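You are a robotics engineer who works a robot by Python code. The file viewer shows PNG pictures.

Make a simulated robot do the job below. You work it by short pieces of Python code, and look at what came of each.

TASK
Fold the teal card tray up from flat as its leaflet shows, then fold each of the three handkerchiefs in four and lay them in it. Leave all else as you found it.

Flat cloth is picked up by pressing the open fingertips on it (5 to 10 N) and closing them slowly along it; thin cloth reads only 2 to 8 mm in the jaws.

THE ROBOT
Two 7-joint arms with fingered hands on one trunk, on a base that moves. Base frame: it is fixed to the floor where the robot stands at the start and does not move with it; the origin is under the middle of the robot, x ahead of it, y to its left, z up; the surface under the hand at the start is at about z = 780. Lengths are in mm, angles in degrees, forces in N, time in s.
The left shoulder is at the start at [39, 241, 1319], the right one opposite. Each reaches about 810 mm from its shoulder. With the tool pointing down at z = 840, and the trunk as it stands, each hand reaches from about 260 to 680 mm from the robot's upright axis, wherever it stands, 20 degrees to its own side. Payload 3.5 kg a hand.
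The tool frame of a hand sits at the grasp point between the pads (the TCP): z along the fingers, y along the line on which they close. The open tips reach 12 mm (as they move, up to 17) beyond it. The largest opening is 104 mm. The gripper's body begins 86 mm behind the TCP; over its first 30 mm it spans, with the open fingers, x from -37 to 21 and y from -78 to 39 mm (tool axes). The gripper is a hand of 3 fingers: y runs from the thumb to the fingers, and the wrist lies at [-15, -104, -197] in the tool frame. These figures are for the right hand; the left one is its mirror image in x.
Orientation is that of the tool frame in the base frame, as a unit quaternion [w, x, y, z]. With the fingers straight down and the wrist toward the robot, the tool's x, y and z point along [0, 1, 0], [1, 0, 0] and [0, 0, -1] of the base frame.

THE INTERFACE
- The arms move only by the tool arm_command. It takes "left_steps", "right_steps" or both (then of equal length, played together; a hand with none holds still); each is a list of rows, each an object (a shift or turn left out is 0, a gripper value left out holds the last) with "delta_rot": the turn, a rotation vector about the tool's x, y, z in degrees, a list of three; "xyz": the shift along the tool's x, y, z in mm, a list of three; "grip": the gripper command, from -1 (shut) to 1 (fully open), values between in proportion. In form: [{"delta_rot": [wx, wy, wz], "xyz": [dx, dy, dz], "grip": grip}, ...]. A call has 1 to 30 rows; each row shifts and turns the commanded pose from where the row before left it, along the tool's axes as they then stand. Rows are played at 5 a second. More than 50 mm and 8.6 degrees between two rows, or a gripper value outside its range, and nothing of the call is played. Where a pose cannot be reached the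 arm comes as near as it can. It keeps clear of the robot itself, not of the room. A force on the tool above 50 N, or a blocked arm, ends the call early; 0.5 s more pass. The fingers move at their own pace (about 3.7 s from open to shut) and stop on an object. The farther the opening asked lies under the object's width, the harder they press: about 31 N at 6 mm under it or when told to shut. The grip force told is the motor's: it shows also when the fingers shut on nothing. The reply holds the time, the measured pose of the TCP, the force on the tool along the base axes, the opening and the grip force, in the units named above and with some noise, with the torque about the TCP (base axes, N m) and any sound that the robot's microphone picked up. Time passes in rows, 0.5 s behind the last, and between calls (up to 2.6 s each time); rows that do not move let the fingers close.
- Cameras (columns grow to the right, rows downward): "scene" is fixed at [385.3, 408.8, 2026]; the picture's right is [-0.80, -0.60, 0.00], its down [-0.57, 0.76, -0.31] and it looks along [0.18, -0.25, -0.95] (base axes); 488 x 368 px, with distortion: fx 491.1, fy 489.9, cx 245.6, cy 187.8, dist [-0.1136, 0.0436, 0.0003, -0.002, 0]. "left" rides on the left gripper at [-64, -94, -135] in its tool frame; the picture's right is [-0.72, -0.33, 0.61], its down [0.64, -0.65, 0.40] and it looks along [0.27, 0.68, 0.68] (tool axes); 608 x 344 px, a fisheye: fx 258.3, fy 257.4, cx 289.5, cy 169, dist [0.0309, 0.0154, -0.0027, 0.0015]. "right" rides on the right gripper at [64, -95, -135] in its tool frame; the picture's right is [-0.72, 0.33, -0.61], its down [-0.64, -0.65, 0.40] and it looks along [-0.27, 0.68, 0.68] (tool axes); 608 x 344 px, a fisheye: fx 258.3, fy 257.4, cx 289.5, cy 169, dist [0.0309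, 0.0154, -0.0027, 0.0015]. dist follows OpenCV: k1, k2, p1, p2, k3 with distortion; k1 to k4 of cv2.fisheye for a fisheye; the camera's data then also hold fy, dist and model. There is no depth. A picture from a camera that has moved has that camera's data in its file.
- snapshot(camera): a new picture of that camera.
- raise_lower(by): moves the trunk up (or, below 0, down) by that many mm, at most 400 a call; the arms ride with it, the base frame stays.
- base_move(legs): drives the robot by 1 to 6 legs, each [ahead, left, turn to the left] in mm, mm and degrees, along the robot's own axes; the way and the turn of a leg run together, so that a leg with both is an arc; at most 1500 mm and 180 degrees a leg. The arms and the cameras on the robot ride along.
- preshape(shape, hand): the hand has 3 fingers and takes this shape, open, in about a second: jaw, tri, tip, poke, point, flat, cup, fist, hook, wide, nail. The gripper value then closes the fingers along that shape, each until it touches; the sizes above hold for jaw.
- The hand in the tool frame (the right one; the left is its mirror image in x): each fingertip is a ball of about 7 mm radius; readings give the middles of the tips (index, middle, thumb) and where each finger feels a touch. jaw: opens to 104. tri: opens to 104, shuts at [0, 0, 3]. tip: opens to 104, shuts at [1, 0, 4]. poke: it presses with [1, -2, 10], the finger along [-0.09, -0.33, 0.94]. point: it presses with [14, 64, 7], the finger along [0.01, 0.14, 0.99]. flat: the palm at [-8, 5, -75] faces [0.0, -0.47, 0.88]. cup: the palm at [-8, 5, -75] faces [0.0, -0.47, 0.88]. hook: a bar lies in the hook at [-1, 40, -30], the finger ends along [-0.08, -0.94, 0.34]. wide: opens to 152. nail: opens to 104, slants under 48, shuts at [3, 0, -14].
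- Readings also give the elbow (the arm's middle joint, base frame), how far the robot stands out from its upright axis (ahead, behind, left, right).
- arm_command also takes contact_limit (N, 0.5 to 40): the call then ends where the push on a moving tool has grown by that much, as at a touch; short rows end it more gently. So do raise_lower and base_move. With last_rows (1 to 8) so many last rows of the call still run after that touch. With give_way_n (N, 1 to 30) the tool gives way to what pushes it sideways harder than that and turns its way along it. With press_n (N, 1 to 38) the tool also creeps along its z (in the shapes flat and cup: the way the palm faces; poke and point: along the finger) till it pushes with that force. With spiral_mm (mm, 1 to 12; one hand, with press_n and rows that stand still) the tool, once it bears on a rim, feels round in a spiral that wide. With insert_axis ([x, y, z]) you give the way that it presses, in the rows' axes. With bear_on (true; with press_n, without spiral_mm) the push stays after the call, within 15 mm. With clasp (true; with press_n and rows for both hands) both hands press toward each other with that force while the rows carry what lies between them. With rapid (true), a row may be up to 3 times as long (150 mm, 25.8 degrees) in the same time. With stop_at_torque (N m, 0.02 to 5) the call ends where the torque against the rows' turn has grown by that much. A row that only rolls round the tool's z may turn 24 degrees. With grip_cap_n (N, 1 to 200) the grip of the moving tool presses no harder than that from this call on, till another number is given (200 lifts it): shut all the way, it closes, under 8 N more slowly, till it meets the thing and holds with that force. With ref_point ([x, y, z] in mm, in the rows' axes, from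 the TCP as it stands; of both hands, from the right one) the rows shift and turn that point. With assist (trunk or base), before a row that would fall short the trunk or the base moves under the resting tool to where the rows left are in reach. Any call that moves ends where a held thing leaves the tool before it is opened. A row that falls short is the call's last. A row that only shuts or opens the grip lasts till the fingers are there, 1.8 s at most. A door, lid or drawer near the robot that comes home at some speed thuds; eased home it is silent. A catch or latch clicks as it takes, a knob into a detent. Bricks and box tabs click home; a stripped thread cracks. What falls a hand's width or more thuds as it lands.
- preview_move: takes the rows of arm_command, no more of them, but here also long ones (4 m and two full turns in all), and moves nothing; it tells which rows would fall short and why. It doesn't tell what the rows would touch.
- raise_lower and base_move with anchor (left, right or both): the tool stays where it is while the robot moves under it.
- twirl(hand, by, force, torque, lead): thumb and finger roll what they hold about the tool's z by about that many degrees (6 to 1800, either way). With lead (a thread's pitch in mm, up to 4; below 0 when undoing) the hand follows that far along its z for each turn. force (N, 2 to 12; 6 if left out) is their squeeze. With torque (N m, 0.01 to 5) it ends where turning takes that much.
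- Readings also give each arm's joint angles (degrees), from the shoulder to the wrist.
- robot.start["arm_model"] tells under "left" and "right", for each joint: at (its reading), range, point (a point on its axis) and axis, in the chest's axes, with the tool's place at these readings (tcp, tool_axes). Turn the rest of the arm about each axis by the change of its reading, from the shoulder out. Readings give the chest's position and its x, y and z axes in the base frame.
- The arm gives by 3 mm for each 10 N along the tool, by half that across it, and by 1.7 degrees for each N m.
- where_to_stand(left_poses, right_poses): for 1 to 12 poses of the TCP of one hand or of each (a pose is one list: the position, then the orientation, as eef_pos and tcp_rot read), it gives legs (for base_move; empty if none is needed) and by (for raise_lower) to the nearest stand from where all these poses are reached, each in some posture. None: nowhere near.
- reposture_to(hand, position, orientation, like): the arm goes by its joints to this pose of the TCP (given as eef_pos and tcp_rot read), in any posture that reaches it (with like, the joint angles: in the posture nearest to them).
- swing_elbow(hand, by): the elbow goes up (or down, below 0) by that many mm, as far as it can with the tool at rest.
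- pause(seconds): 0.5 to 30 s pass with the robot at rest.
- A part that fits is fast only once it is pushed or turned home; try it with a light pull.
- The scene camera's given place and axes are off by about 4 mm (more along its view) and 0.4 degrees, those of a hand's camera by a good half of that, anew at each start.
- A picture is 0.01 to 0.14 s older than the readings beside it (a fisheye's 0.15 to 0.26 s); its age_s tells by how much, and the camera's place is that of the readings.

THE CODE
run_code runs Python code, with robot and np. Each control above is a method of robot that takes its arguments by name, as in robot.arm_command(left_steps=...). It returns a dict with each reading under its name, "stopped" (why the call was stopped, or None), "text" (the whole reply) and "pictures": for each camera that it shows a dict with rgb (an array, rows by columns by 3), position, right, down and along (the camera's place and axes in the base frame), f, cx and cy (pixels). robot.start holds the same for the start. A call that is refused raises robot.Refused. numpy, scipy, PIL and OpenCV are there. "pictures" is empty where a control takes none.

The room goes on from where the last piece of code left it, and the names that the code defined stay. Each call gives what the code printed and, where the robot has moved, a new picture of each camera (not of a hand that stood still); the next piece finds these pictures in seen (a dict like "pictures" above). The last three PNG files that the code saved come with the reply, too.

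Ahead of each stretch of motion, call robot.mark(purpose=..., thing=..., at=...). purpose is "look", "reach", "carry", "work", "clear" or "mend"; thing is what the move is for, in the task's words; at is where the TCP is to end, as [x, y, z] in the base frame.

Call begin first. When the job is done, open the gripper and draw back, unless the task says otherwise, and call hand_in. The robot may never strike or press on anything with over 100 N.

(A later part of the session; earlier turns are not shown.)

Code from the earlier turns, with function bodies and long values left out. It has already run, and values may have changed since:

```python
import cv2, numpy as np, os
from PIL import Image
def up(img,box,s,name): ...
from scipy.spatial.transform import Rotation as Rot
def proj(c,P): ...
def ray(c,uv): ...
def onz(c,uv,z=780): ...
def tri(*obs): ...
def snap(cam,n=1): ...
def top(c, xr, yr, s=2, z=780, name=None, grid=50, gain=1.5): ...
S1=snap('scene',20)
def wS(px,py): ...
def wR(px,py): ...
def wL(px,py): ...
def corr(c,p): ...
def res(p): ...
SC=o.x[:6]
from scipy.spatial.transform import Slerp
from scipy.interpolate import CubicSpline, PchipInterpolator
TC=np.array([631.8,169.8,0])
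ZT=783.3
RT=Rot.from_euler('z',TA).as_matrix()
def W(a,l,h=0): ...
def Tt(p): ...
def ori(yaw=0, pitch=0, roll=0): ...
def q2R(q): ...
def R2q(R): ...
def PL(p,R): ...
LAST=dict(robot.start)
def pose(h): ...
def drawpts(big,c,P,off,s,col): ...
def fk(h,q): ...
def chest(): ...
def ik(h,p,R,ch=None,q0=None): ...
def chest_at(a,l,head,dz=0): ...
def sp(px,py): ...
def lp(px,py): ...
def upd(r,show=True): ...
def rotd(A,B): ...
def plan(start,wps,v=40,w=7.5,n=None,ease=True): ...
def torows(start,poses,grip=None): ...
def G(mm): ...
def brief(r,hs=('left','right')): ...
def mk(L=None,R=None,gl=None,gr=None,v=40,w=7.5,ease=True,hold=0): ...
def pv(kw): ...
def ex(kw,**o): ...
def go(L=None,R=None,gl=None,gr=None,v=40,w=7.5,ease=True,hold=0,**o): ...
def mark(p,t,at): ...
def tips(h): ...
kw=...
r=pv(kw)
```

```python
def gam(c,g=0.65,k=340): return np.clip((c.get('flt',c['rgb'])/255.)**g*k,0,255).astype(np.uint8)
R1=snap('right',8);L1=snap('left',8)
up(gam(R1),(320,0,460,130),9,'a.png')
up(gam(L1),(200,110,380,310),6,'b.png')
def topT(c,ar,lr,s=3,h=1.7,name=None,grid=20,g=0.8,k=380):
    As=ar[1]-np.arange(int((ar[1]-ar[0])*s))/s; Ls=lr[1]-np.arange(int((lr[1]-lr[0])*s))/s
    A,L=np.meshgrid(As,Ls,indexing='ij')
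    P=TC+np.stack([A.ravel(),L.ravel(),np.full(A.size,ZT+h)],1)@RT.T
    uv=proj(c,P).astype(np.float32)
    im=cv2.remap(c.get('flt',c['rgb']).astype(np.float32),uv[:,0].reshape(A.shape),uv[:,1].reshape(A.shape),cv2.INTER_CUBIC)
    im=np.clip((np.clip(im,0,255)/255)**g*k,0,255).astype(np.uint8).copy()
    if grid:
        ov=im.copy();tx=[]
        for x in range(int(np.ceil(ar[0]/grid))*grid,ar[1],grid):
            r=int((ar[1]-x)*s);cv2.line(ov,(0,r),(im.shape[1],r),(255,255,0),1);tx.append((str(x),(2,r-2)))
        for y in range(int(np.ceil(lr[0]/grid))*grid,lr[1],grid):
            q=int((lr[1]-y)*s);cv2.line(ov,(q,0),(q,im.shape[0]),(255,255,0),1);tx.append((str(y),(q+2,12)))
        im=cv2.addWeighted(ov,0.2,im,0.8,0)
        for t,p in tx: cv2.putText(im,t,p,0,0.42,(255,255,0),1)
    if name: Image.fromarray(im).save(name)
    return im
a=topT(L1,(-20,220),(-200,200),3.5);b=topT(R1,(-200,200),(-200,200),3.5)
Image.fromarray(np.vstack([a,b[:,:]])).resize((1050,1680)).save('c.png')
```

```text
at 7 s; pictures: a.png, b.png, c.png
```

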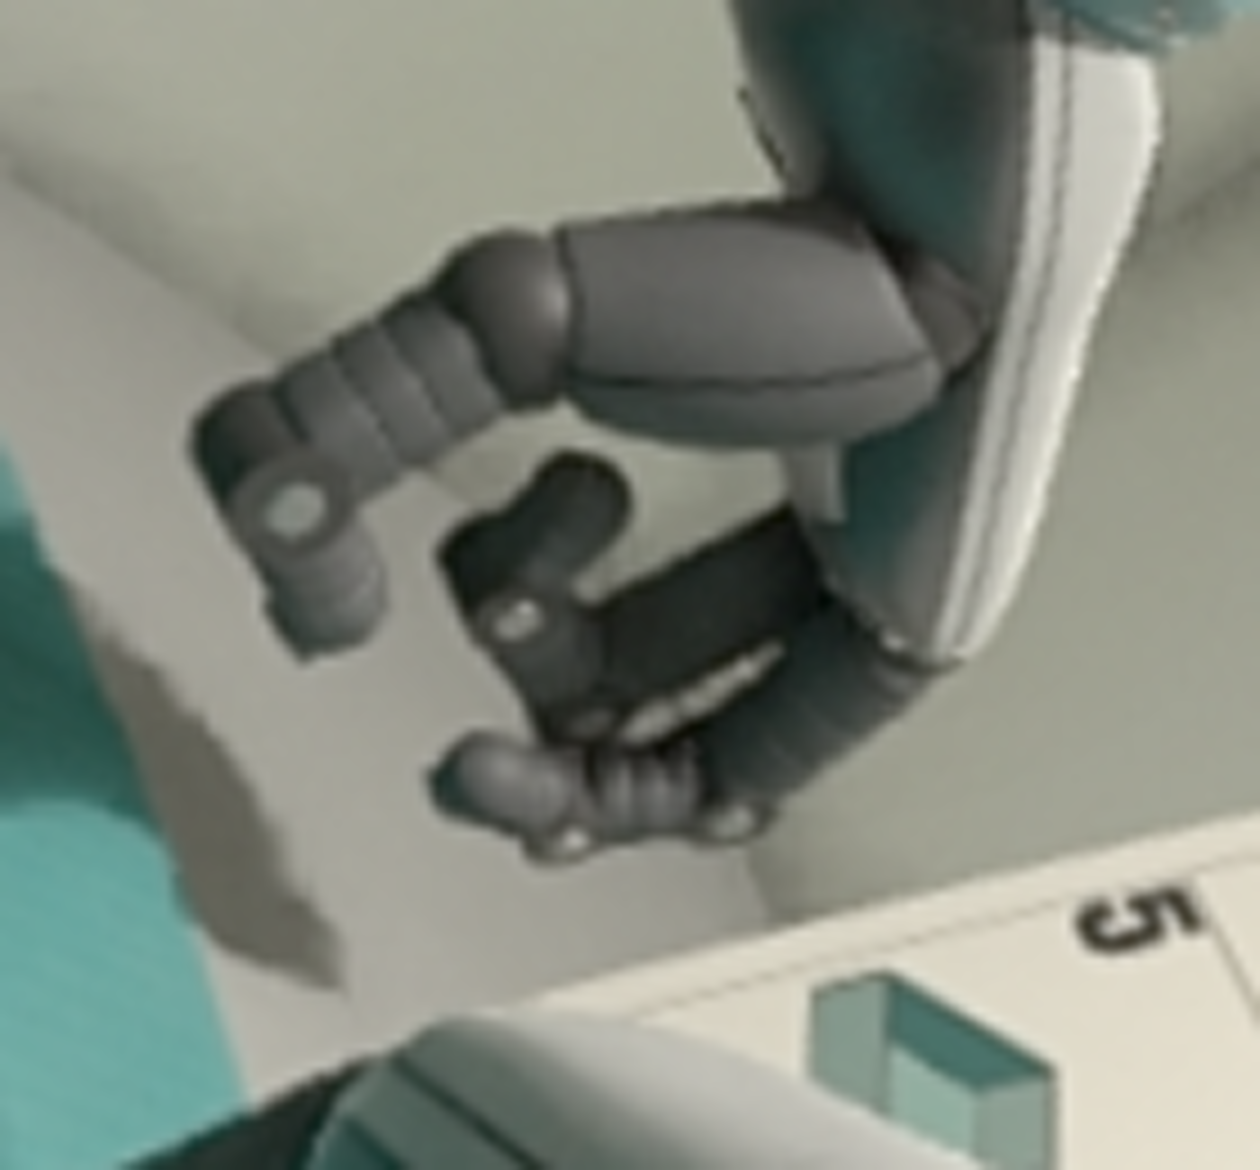

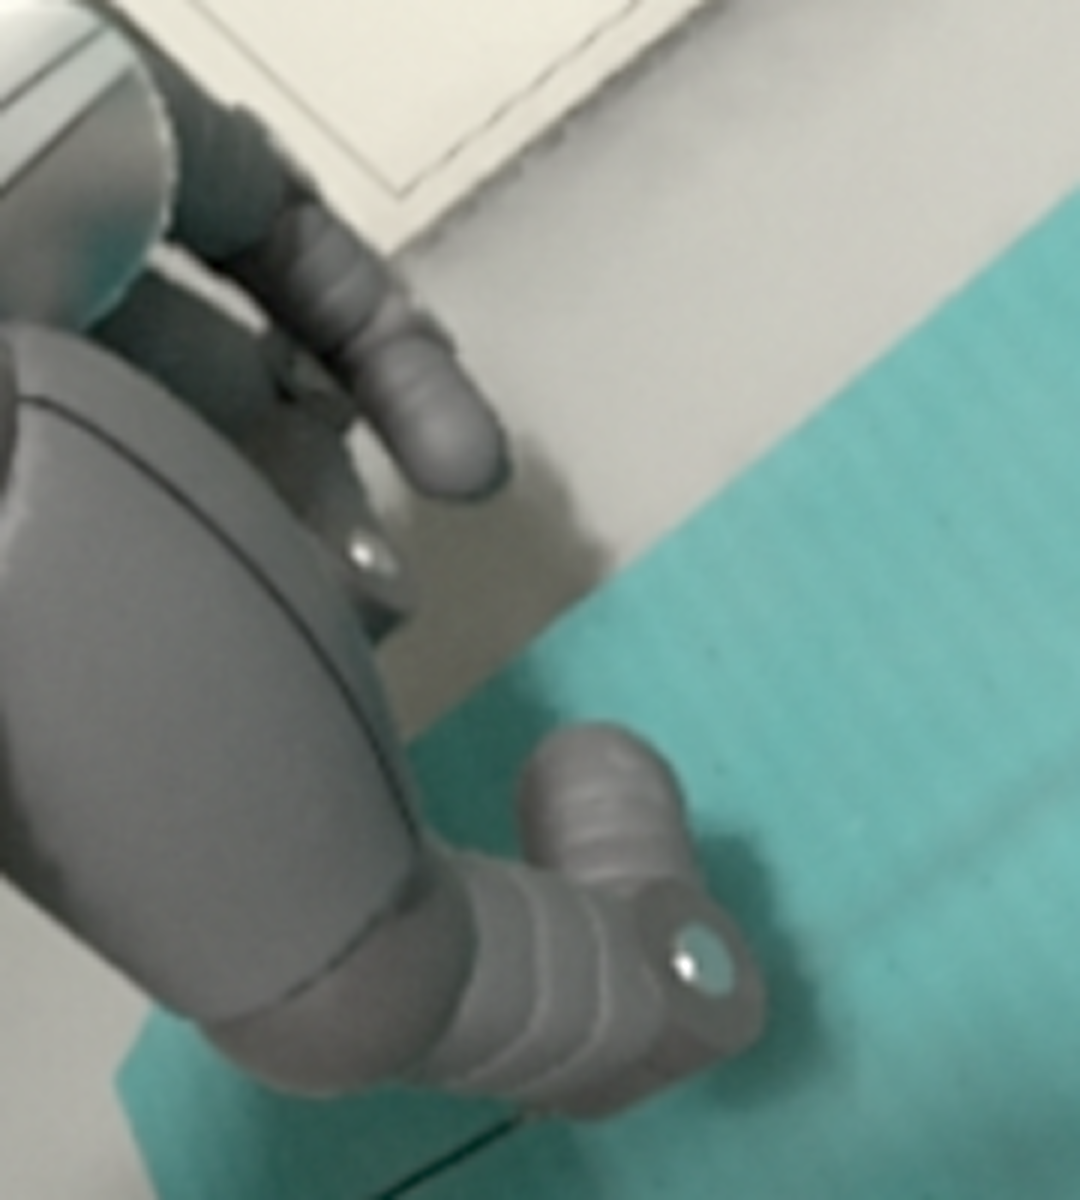

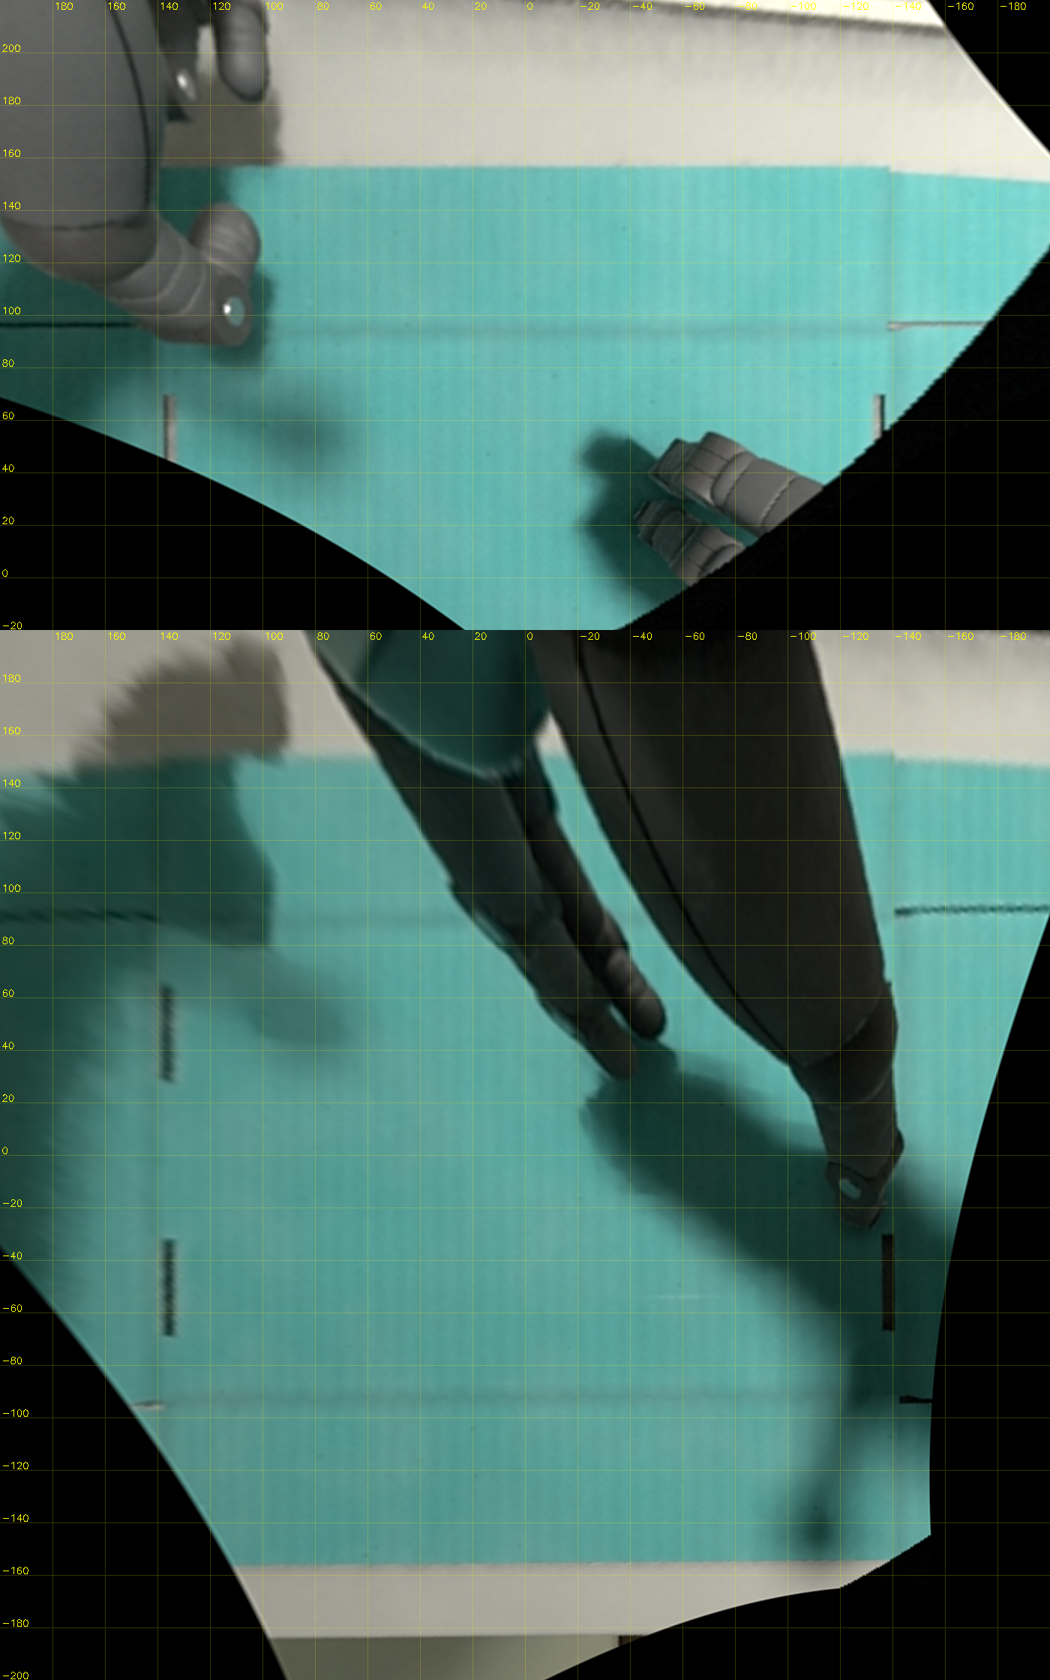

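```python
def plane(c,o,ex_,ey_,xr,yr,s=8,name=None,grid=10,g=0.65,k=340):
    xs=xr[0]+np.arange(int((xr[1]-xr[0])*s))/s; ys=yr[0]+np.arange(int((yr[1]-yr[0])*s))/s
    X,Y=np.meshgrid(xs,ys)
    uv=proj(c,o+X.reshape(-1,1)*ex_+Y.reshape(-1,1)*ey_).astype(np.float32)
    im=cv2.remap(c.get('flt',c['rgb']).astype(np.float32),uv[:,0].reshape(X.shape),uv[:,1].reshape(X.shape),cv2.INTER_CUBIC)
    im=np.clip((np.clip(im,0,255)/255)**g*k,0,255).astype(np.uint8).copy();ov=im.copy();tx=[]
    for x in range(int(np.ceil(xr[0]/grid))*grid,xr[1],grid):
        q=int((x-xr[0])*s);cv2.line(ov,(q,0),(q,im.shape[0]),(255,255,0),1);tx.append((str(x),(q+2,12)))
    for y in range(int(np.ceil(yr[0]/grid))*grid,yr[1],grid):
        q=int((y-yr[0])*s);cv2.line(ov,(0,q),(im.shape[1],q),(255,255,0),1);tx.append((str(y),(2,q-2)))
    im=cv2.addWeighted(ov,0.25,im,0.75,0)
    for t,p in tx: cv2.putText(im,t,p,0,0.42,(255,255,0),1)
    if name: Image.fromarray(im).save(name)
    return im
p,R=pose('left')
im=plane(R1,p-R[:,0]*1.3,R[:,1],R[:,2],(-80,80),(-110,20),8)
for t in LAST['left_fingertips']: cv2.circle(im,(int((t[1]+80)*8),int((t[2]+110)*8)),56,(255,0,0),1)
Image.fromarray(im).save('a.png')
print(R.T@(R1['position']-p))
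```

```text
[-210.94709522 -251.74159129  -70.86454851]
at 7 s; pictures: a.png
```

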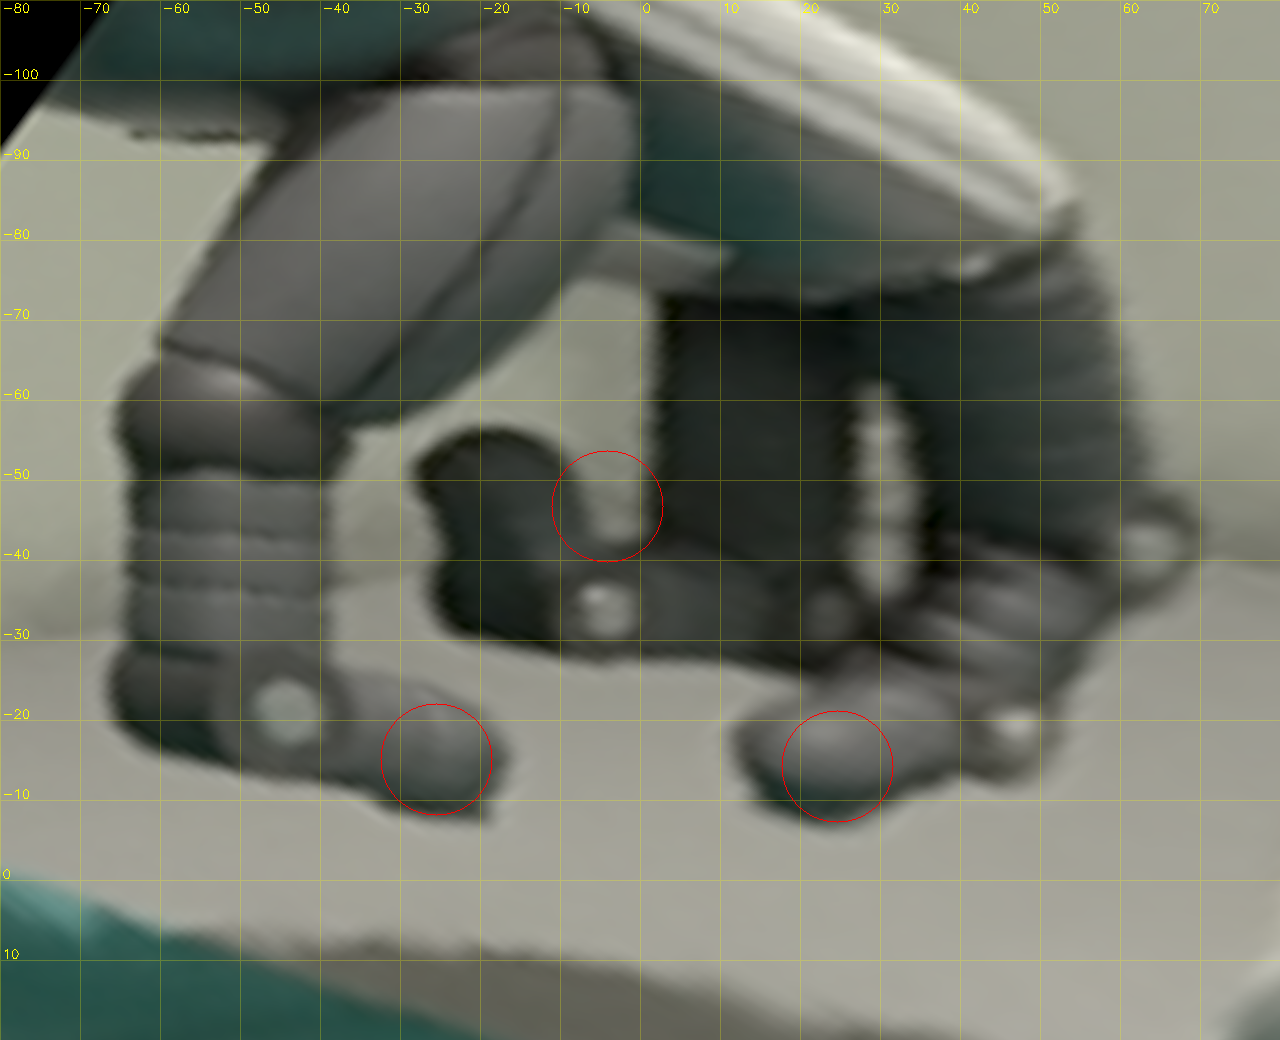

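```python
def at(pt,a,l,h,R): return (W(a,l,h)-R@np.array(pt,float),R)
NI=[-0.9,18.7,-7.3]
def still(h,n,g=None): return {h+'_steps':[dict(xyz=[0,0,0],**({} if g is None else {'grip':g})) for i in range(n)]}
mark('reach','teal card tray',at(NI,164,85,0,ori(0,-6))[0])
go(L=[at(NI,164,85,25,ori(0,-7)),at(NI,164,85,5,ori(0,-6))],R=[(W(0,-85,15),ori(55))],v=20)
mark('work','teal card tray',W(0,-85,10))
r=ex(still('right',5),press_n=12,bear_on=True);print(tips('right'))
r=ex(still('left',5),press_n=3);p,R=pose('left');print('nail',Tt(p+R@NI),tips('left'))
```

```text
t 8.5 stopped: None
  left T [1.448e+02 8.650e+01 1.000e-01] F(T) [-0.4  0.1  0.4] gap 35.6 gf 0.1 elb [-211.  158.  189.] q [36, 13, -24, 77, 14, -69, 15]
  right T [  0.2 -85.4  14.9] F(T) [-0.9  0.4 -0.5] gap 80.1 gf 0.2 elb [-187. -418.  164.] q [29, 12, -52, 102, 20, -69, 8]
   > left joints allow a turn about the tool's z of: [70.0, -80.0]
   > right joints allow a turn about the tool's z of: [50.0, -130.0]
t 10.0 stopped: None
  right T [  0.9 -84.3  10.5] F(T) [-1.5 -1.7 12.5] gap 78.1 gf 0.1 elb [-189. -418.  163.] q [28, 12, -52, 101, 20, -67, 8]
   > left_mean force: [-0.22, 0.11, -0.02]
   > right_mean force: [-0.89, -0.7, 9.85]
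   > right_still pressing with: 12
   > right_touch: [-, [-7.7, 47.4, 12.5], [4.9, -53.8, 10.7]]
   > right joints allow a turn about the tool's z of: [50.0, -130.0]
[[  23.45891974  -43.26627465    6.64656426]
 [  36.04704513  -53.35271197    6.79782949]
 [ -26.05214318 -123.49681228    6.52214406]]
t 11.2 stopped: None
  left T [143.5  86.5  -5.5] F(T) [-0.2  0.1  0.1] gap 35.6 gf 0.1 elb [-212.  157.  188.] q [35, 13, -24, 76, 14, -68, 15]
   > left_mean force: [-0.11, 0.16, -0.04]
   > right_mean force: [-1.63, -2.23, 13.09]
   > right_still pressing with: 12
   > right_touch: [-, [-8.3, 47.2, 12.2], [3.9, -54.6, 11.1]]
   > left joints allow a turn about the tool's z of: [70.0, -80.0]
nail [162.90594592  85.51772134  -0.20850317] [[169.5971425   85.48114079   6.02339463]
 [144.37163482  95.89476218  41.42509306]
 [119.86814967  84.56397257  12.17287226]]
at 11 s; pictures: scene, right, left
```

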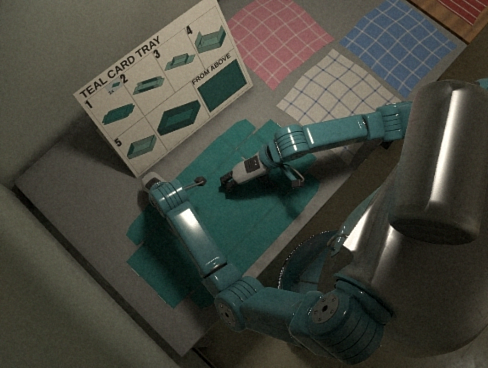

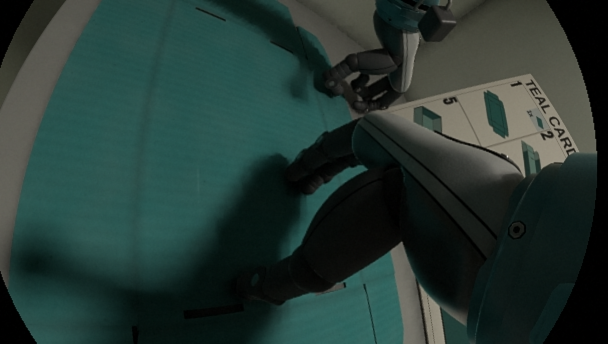

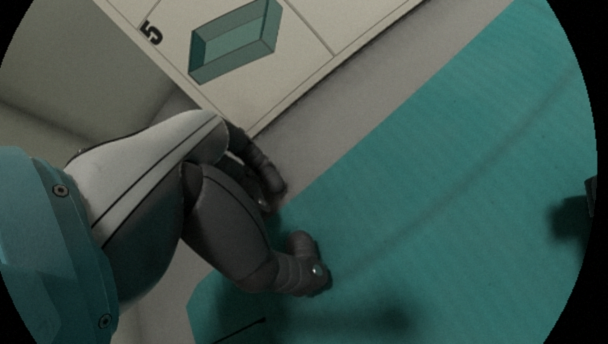

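```python
def dT(h,vecs,g=None):
    p,R=pose(h);return {h+'_steps':[dict(xyz=[float(x) for x in R.T@RT@np.array(v,float)],**({} if g is None else {'grip':g})) for v in vecs]}
mark('work','teal card tray',at(NI,153,85,-2,ori(0,-6))[0])
r=ex(dT('left',[[0,0,0]]*5+[[-1.5,0,0]]*6+[[0,0,0]]*2),press_n=3);p,R=pose('left');print('nail',Tt(p+R@NI),tips('left'))
R1=snap('right',5);L1=snap('left',5)
up(gam(R1),(300,30,420,130),9,'a.png')
up(gam(L1),(220,130,350,290),6,'b.png')
```

```text
t 14.0 stopped: None
  left T [135.9  85.3  -7.1] F(T) [ 1.3 -0.2  3. ] gap 35.5 gf 0.1 elb [-221.  159.  183.] q [34, 13, -24, 78, 14, -68, 15]
   > left_mean force: [1.3, -0.24, 2.83]
   > left_touch: [[-5.0, 21.7, -6.1], -, -]
   > right_mean force: [-0.99, 0.06, 11.78]
   > right_still pressing with: 12
   > right_touch: [-, [-8.5, 47.7, 11.3], [3.4, -54.5, 12.0]]
   > left joints allow a turn about the tool's z of: [70.0, -90.0]
nail [155.26232171  84.39575286  -1.718412  ] [[161.68538485  84.38758607   3.1605421 ]
 [136.54032516  94.93527447  39.79020553]
 [112.16984868  83.48258957  10.4744097 ]]
at 14 s; pictures: scene, left, a.png, b.png
```

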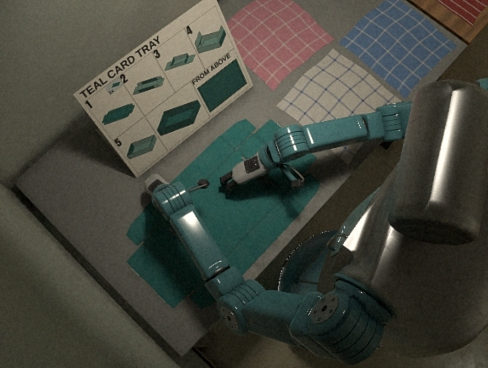

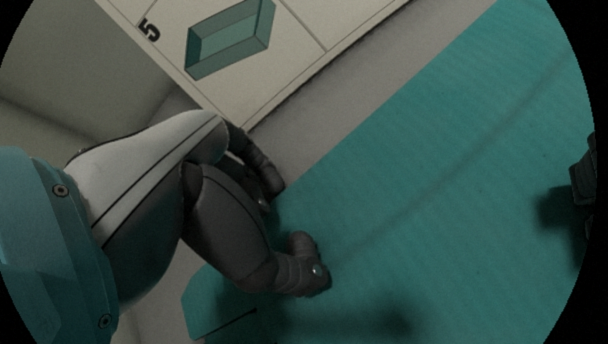

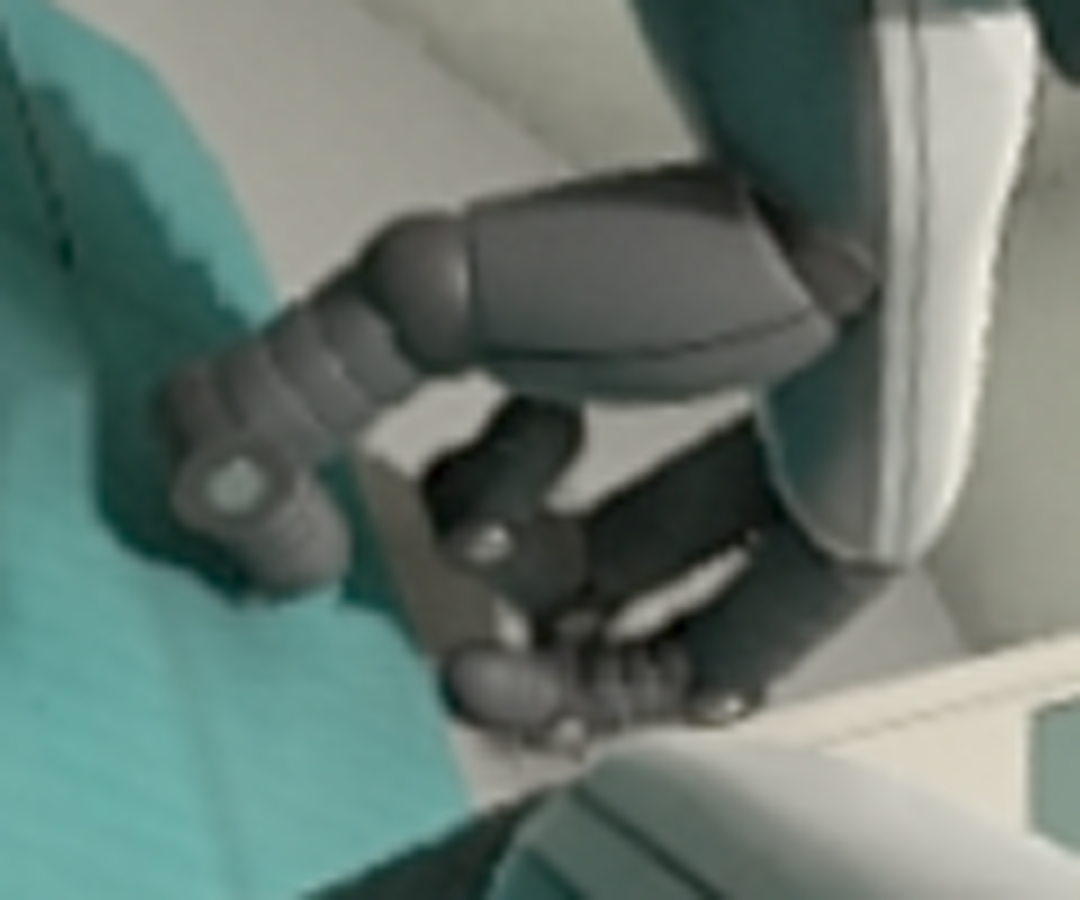

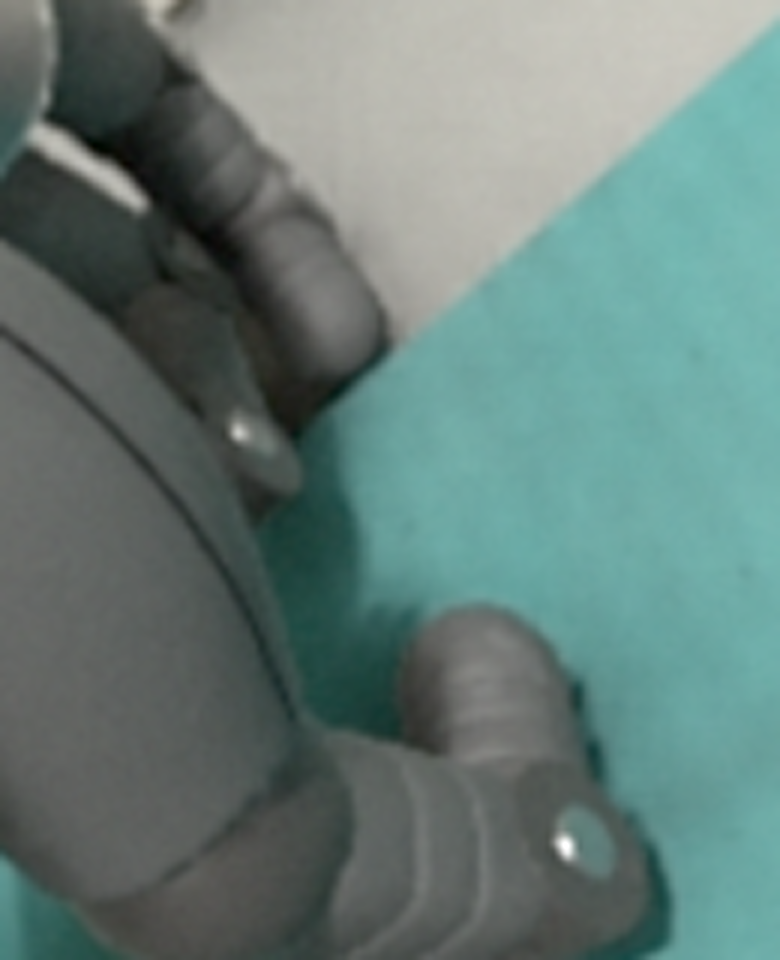

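```python
ZT=780.3
r=ex(dT('left',[[-1,0,0]]*3+[[0,0,0]]*2),press_n=3);p,R=pose('left');print('nail',Tt(p+R@NI),tips('left'))
R1=snap('right',5);L1=snap('left',5)
up(gam(R1),(300,30,420,130),9,'a.png')
up(gam(L1),(220,130,350,290),6,'b.png')
```

```text
t 15.2 stopped: None
  left T [133.1  85.9  -4.1] F(T) [ 3.1 -0.8  2.3] gap 36.9 gf 0.1 elb [-224.  160.  185.] q [33, 13, -24, 80, 14, -69, 15]
   > left_mean force: [3.24, -0.69, 2.78]
   > left_touch: [[-3.2, 22.0, -7.5], -, -]
   > right_mean force: [-1.17, -0.16, 11.38]
   > right_still pressing with: 12
   > right_touch: [-, [-8.5, 47.5, 11.2], [3.9, -54.6, 10.8]]
   > left joints allow a turn about the tool's z of: [70.0, -90.0]
nail [152.4779261   84.96719632   1.28308105] [[160.73265659  84.94638145   7.38463751]
 [133.76691202  95.53447138  42.78959439]
 [109.3833744   84.11224428  13.47277633]]
at 15 s; pictures: scene, a.png, b.png
```

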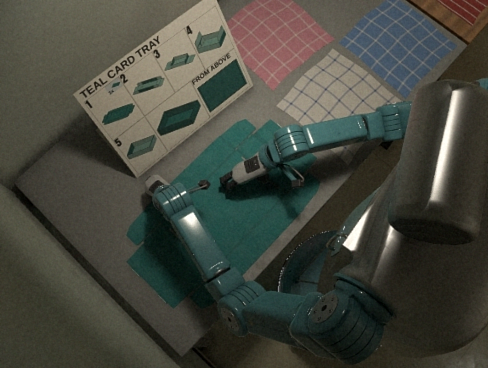

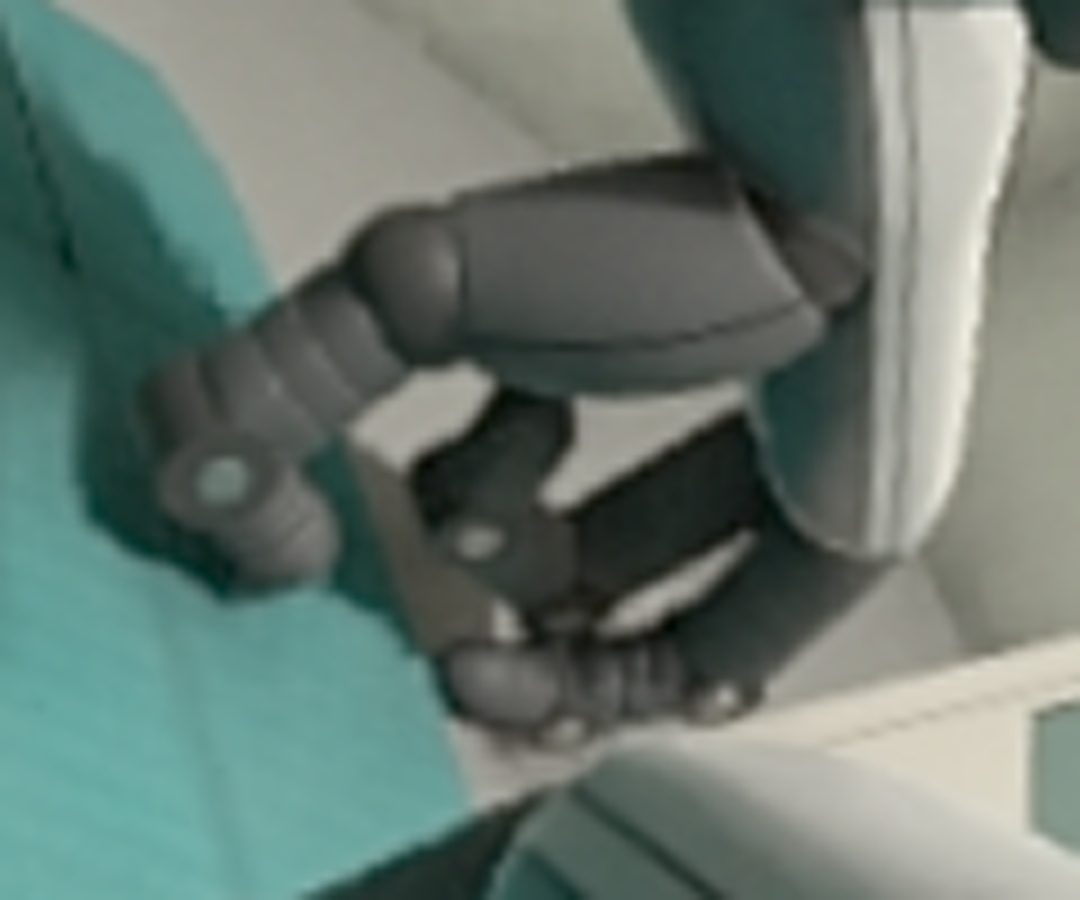

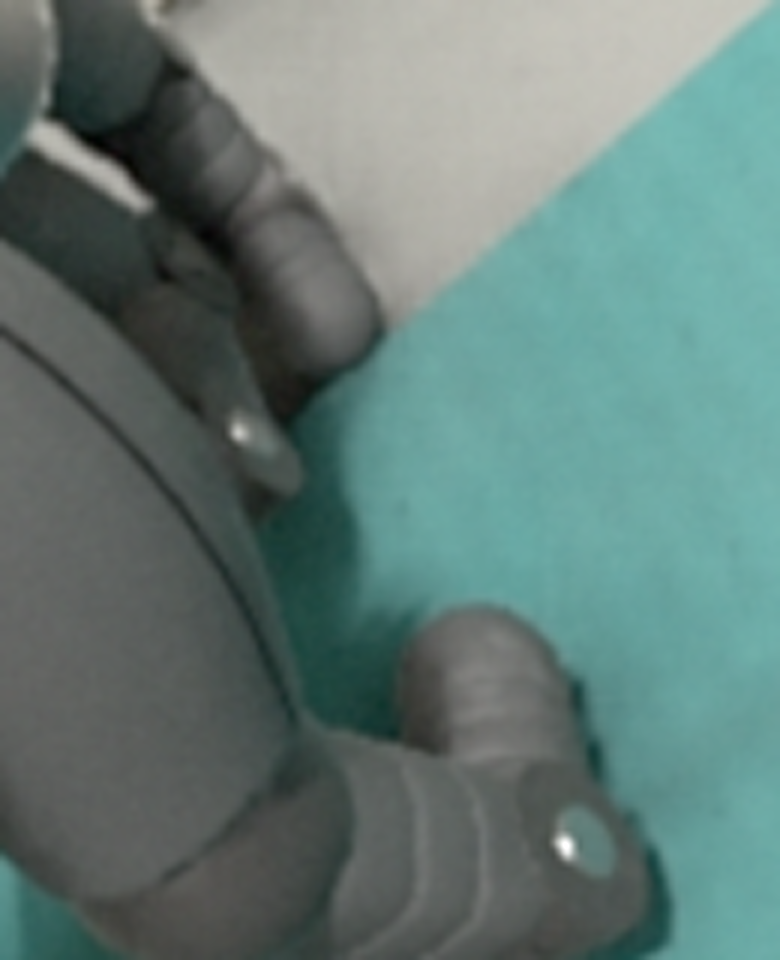

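```python
def exact(h,poses,g=None): return {h+'_steps':torows(pose(h),poses,g)}
Rn=pose('left')[1]
def arcF(th,r,l=85): return (92.5+r*np.cos(np.radians(th)),l,1.3+r*np.sin(np.radians(th)))
ps=[at(NI,*arcF(t,58.3),Rn) for t in(0,2,5,9,14,19,25,25)]
mark('work','teal card tray',ps[-1][0])
r=ex(exact('left',ps));p,R=pose('left');print('nail',Tt(p+R@NI),tips('left'))
R1=snap('right',5);L1=snap('left',5)
up(gam(R1),(280,10,440,150),7,'a.png')
```

```text
t 17.0 stopped: None
  left T [124.1  86.5  18.7] F(T) [ 0.1  0.  -0.5] gap 35.4 gf 0.1 elb [-228.  166.  185.] q [32, 15, -24, 86, 14, -74, 16]
   > right_still pressing with: 12
   > right_touch: [-, [-9.0, 47.9, 11.8], [3.0, -53.9, 9.7]]
   > left joints allow a turn about the tool's z of: [80.0, -100.0]
nail [143.48036245  85.59419063  23.99712916] [[150.80359687  84.27786594  29.556583  ]
 [124.93801901  96.08586601  65.59840616]
 [100.44077543  84.66898614  36.37444492]]
at 17 s; pictures: scene, left, a.png
```

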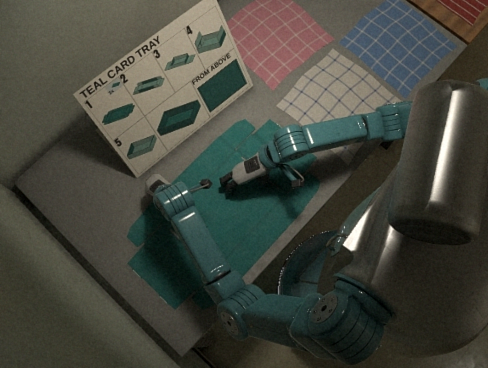

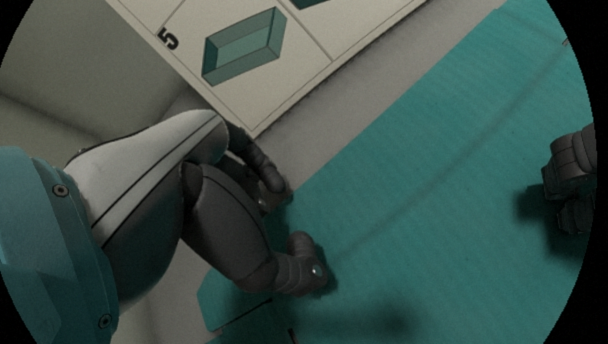

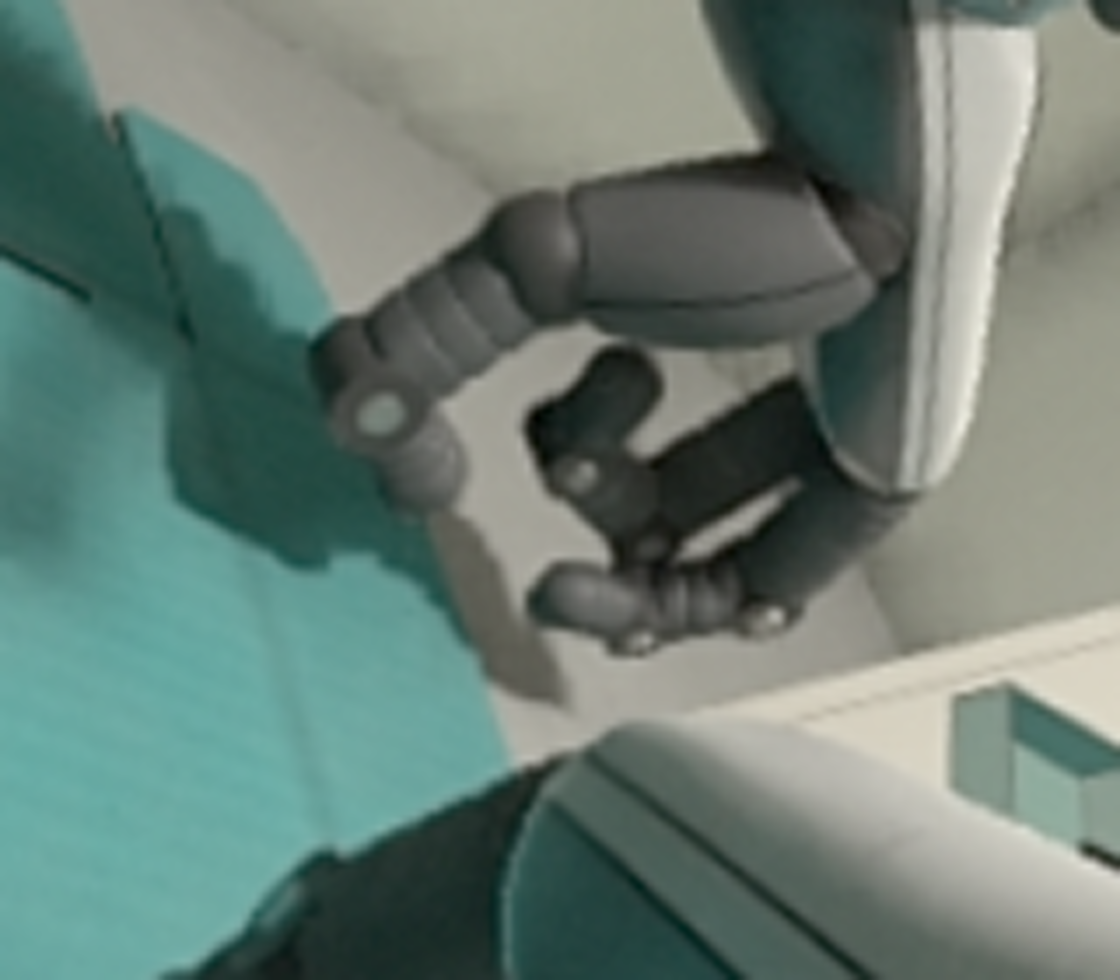

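```python
R2=snap('right',10);L2=snap('left',10);S2=corr(snap('scene',10),SC)
a=topT(L2,(60,200),(-200,260),3.2,h=2);b=topT(R2,(60,200),(-200,260),3.2,h=2);c=topT(S2,(60,200),(-200,260),3.2,h=2)
Image.fromarray(np.vstack([a,b,c])).save('a.png')
print(os.listdir('pics'))
```

```text
['001_scene.png', '088_left.png', '090_right.png', '090_scene.png', '054_left.png', '093_right.json', '078_right.png', '014_right.json', '001_right.png', '104_right.json', '015_right.json', '083_right.json', '016_right.json', '054_scene.json', '070_left.json', '036_scene.png', '074_left.png', '070_left.png', '068_left.json', '100_left.png', '092_right.png', '102_scene.png', '130_left.json', '127_left.json', '085_left.json', '012_right.png', '058_right.png', '114_left.json', '049_right.json', '069_left.png', '127_left.png', '095_right.png', '058_left.png', '131_left.png', '009_scene.png', '099_left.png', '108_right.json', '094_right.json', '062_right.png', '000_scene.png', '071_left.png', '138_scene.json', '105_right.png', '119_right.png', '042_scene.png', '125_left.json', '102_left.png', '107_right.png', '094_right.png', '031_scene.json', '010_scene.png', '117_right.json', '095_right.json', '097_left.png', '044_scene.json', '052_scene.json', '100_left.json', '039_scene.png', '000_left.json', '101_left.json', '011_scene.png', '006_scene.png', '078_scene.json', '072_left.png', '029_scene.png', '001_right.json', '015_right.png', '036_scene.json', '086_left.json', '078_left.json', '000_left.png', '061_right.json', '009_scene.json', '002_scene.png', '074_left.json', '080_right.json', '030_scene.json', '129_left.json', '058_right.json', '043_scene.json', '102_scene.json', '118_right.json', '109_left.png', '007_scene.png', '123_right.png', '037_scene.png', '115_right.png', '011_scene.json', '041_scene.json',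 '118_right.png', '049_right.png', '137_scene.json', '089_left.json', '090_left.png', '126_left.json', '021_left.json', '128_left.json', '066_right.png', '033_scene.png', '027_scene.png', '000_scene.json', '013_right.json', '052_right.png', '119_right.json', '067_left.png', '136_scene.json', '020_left.png', '054_right.png', '144_scene.json', '143_scene.png', '132_left.json', '059_right.json', '025_scene.json', '123_right.json', '113_left.png', '039_scene.json', '059_right.png', '049_left.png', '109_left.json', '111_left.json', '049_scene.json', '101_left.png', '061_right.png', '058_left.json', '041_scene.png', '104_right.png', '084_right.png', '054_scene.png', '082_right.png', '115_right.json', '130_left.png', '114_left.png', '133_left.json', '026_scene.png', '005_scene.png', '063_right.png', '034_scene.png', '135_scene.json', '110_left.png', '140_scene.png', '086_left.png', '098_left.png', '018_left.png', '073_left.json', '108_right.png', '122_right.png', '027_scene.json', '024_scene.png', '112_left.json', '049_left.json', '122_right.json', '016_right.png', '088_left.json', '131_left.json', '078_left.png', '114_right.json', '105_right.json', '102_right.png', '044_scene.png', '005_scene.json', '003_scene.json', '026_scene.json', '087_left.json', '072_left.json', '003_scene.png', '106_right.json', '000_right.png', '023_left.json', '135_scene.png', '098_left.json', '081_right.png', '080_right.png', '064_right.png', '073_left.png', '139_scene.png', '078_right.json', '062_right.json', '063_right.json', '068_left.png', '035_scene.json', '081_right.json', '069_left.json', '020_left.json', '093_right.png', '023_left.png', '065_right.png', '040_scene.json', '001_left.png', '110_left.json', '087_left.png', '024_scene.json', '038_scene.png', '060_right.png', '085_left.png', '121_right.json',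 '049_scene.png', '114_scene.json', '028_scene.json', '128_left.png', '142_scene.json', '099_left.json', '084_right.json', '006_scene.json', '090_left.json', '116_right.png', '052_left.png', '052_left.json', '112_left.png', '142_scene.png', '113_left.json', '090_scene.json', '028_scene.png', '141_scene.json', '001_left.json', '018_left.json', '114_right.png', '014_right.png', '030_scene.png', '144_scene.png', '022_left.json', '042_scene.json', '025_scene.png', '037_scene.json', '114_scene.png', '058_scene.json', '143_scene.json', '096_right.png', '032_scene.png', '054_left.json', '007_scene.json', '058_scene.png', '141_scene.png', '124_right.png', '065_right.json', '017_right.json', '129_left.png', '008_scene.png', '052_right.json', '019_left.json', '082_right.json', '124_right.json', '121_right.png', '126_left.png', '029_scene.json', '078_scene.png', '120_right.json', '052_scene.png', '019_left.png', '138_scene.png', '071_left.json', '004_scene.json', '032_scene.json', '064_right.json', '132_left.png', '038_scene.json', '060_right.json', '033_scene.json', '010_scene.json', '089_left.png', '002_scene.json', '102_left.json', '066_right.json', '137_scene.png', '117_right.png', '004_scene.png', '031_scene.png', '090_right.json', '106_right.png', '040_scene.png', '022_left.png', '111_left.png', '083_right.png', '102_right.json', '008_scene.json', '097_left.json', '034_scene.json', '096_right.json', '116_right.json', '054_right.json', '120_right.png', '133_left.png', '013_right.png', '067_left.json', '136_scene.png', '021_left.png', '134_left.png', '107_right.json', '012_right.json', '140_scene.json', '092_right.json', '139_scene.json', '035_scene.png', '001_scene.json', '125_left.png', '000_right.json', '043_scene.png', '134_left.json', '017_right.png']
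at 17 s; pictures: a.png
```

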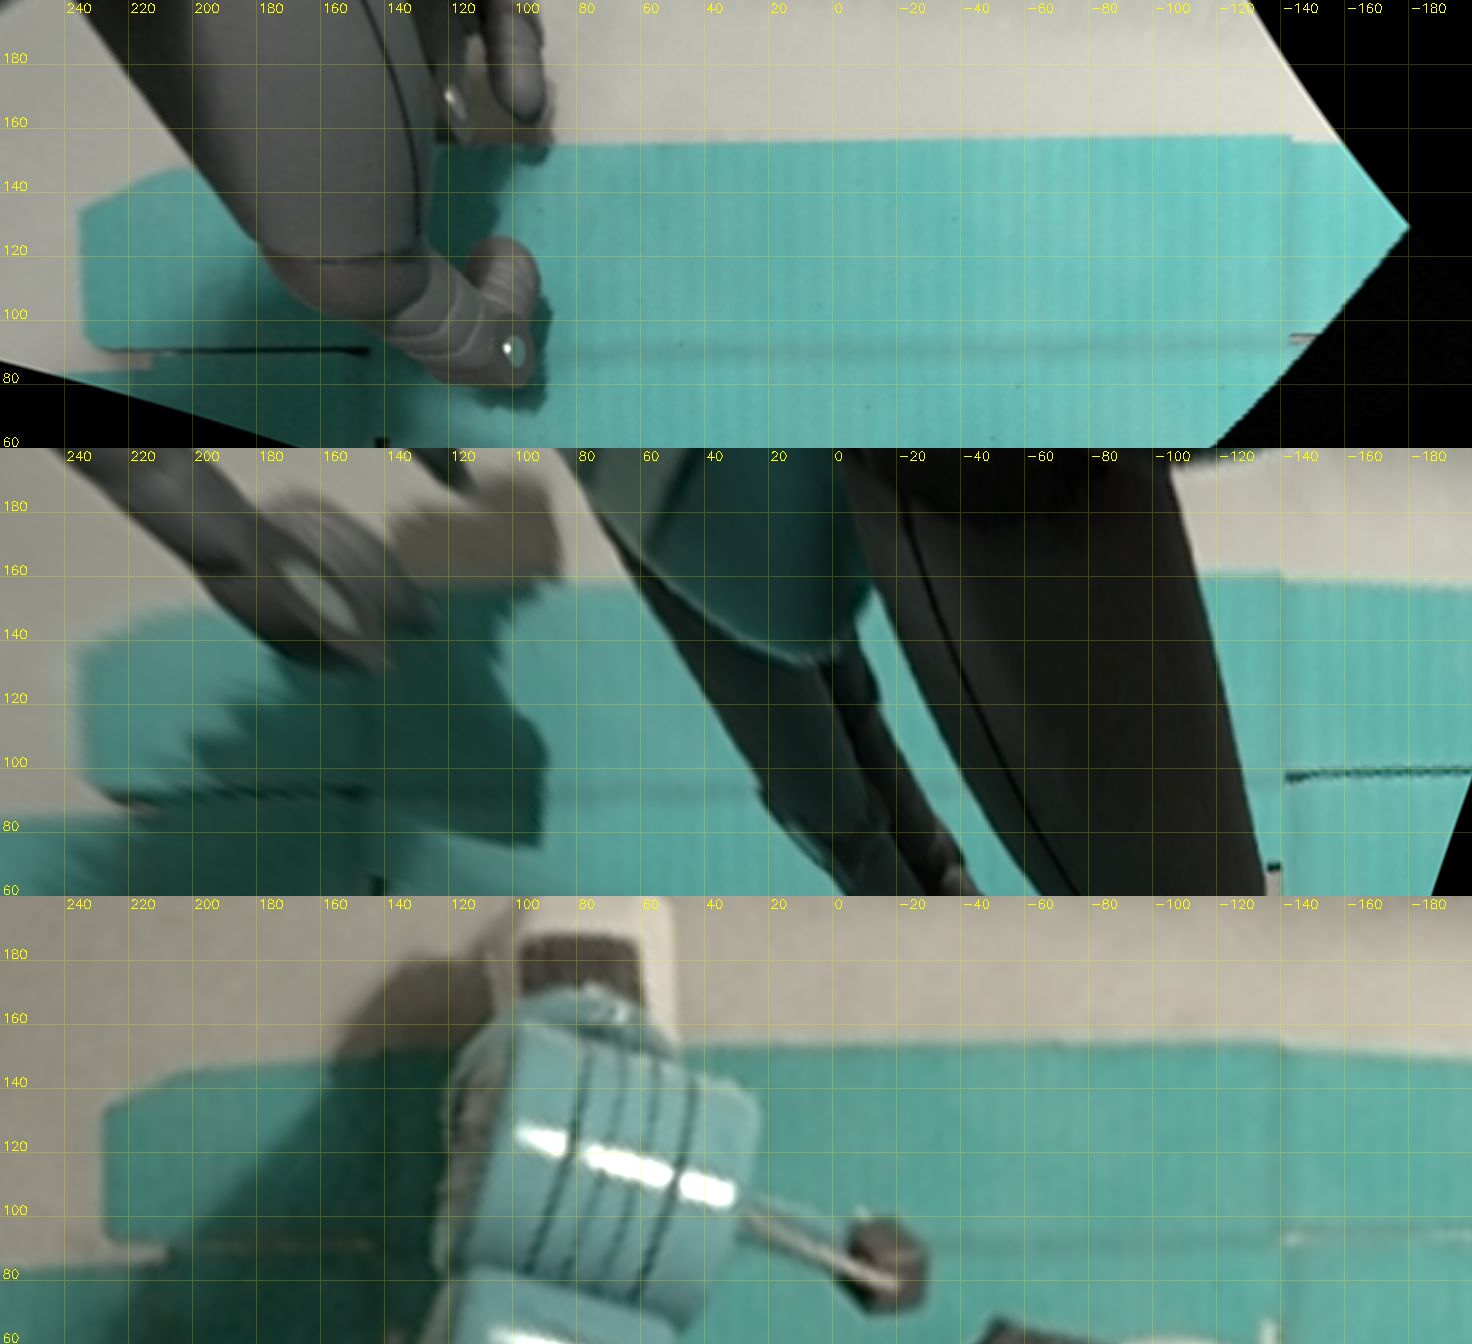

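```python
def load(ids,cam,ref):
    c=dict(ref);c['flt']=np.mean([np.array(Image.open(f'pics/{i:03d}_{cam}.png').convert('RGB')).astype(float) for i in ids],0);return c
Rb=load(range(92,97),'right',R2);Rc=load(range(104,109),'right',R2)
def prof(c,l0,l1,ar,h=2):
    As=np.arange(ar[0],ar[1],0.25);Ls=np.linspace(l0,l1,20)
    A,L=np.meshgrid(As,Ls,indexing='ij');P=TC+np.stack([A.ravel(),L.ravel(),np.full(A.size,ZT+h)],1)@RT.T
    uv=proj(c,P).astype(np.float32)
    im=cv2.remap(c['flt'].astype(np.float32),uv[:,0].reshape(A.shape),uv[:,1].reshape(A.shape),cv2.INTER_LINEAR).mean(1)
    return As,im
from scipy.ndimage import gaussian_filter1d as gf1
def edge(c,l0,l1,ar,h=2):
    As,im=prof(c,l0,l1,ar,h);x=gf1((im[:,1]-im[:,0])/im.sum(1),3);return As[np.argmax(np.abs(np.gradient(x)))]
def crease(c,l0,l1,ar,h=2):
    As,im=prof(c,l0,l1,ar,h);x=im.sum(1);x=gf1(x,4)-gf1(x,24);return As[12:-12][np.argmin(x[12:-12])]
for nm,c in(('before',Rb),('pushed',Rc),('after',R2)):
    print(nm,'far edge',edge(c,-135,-120,(140,175)),edge(c,66,78,(140,175)),'far crease',crease(c,40,80,(78,106)),'near crease',crease(c,-60,-20,(-106,-78)),crease(c,40,80,(-106,-78)),'near edge',edge(c,-60,-20,(-170,-140)),edge(c,40,80,(-170,-140)))
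print('L',edge(L2,40,80,(140,175)),crease(L2,40,80,(78,106)),edge(L2,-135,-120,(140,175)),crease(L2,-135,-100,(78,106)),Tt(L2['position']),Tt(R2['position']))
print('S',edge(S2,-135,-120,(140,175)),crease(S2,-135,-100,(78,106)))
S0c=corr(S1,SC);print('S0',edge(S0c,-135,-120,(140,175)),crease(S0c,-135,-100,(78,106)),edge(S0c,-135,-120,(-170,-140)),crease(S0c,-135,-100,(-106,-78)))
a=cv2.resize(gam(Rc)[0:110,240:360],None,fx=6,fy=6,interpolation=cv2.INTER_CUBIC);b=cv2.resize(gam(R2)[0:110,240:360],None,fx=6,fy=6,interpolation=cv2.INTER_CUBIC)
a2=cv2.resize(gam(Rc)[234:344,310:430],None,fx=6,fy=6,interpolation=cv2.INTER_CUBIC);b2=cv2.resize(gam(R2)[234:344,310:430],None,fx=6,fy=6,interpolation=cv2.INTER_CUBIC)
Image.fromarray(np.vstack([np.hstack([a,b]),np.hstack([a2,b2])])).save('a.png')
```

```text
before far edge 157.0 154.75 far crease 92.5 near crease -92.0 -92.75 near edge -156.5 -157.25
pushed far edge 160.0 156.5 far crease 92.25 near crease -92.5 -94.0 near edge -156.75 -158.5
after far edge 160.0 156.5 far crease 92.0 near crease -92.5 -94.25 near edge -156.75 -158.5
L 155.0 89.5 157.5 92.25 [ 42.45359843  20.90817974 163.5       ] [-107.25144301 -126.09372694  148.8       ]
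S 153.75 91.75
S0 153.75 92.5 -153.5 -90.5
at 17 s; pictures: a.png
```

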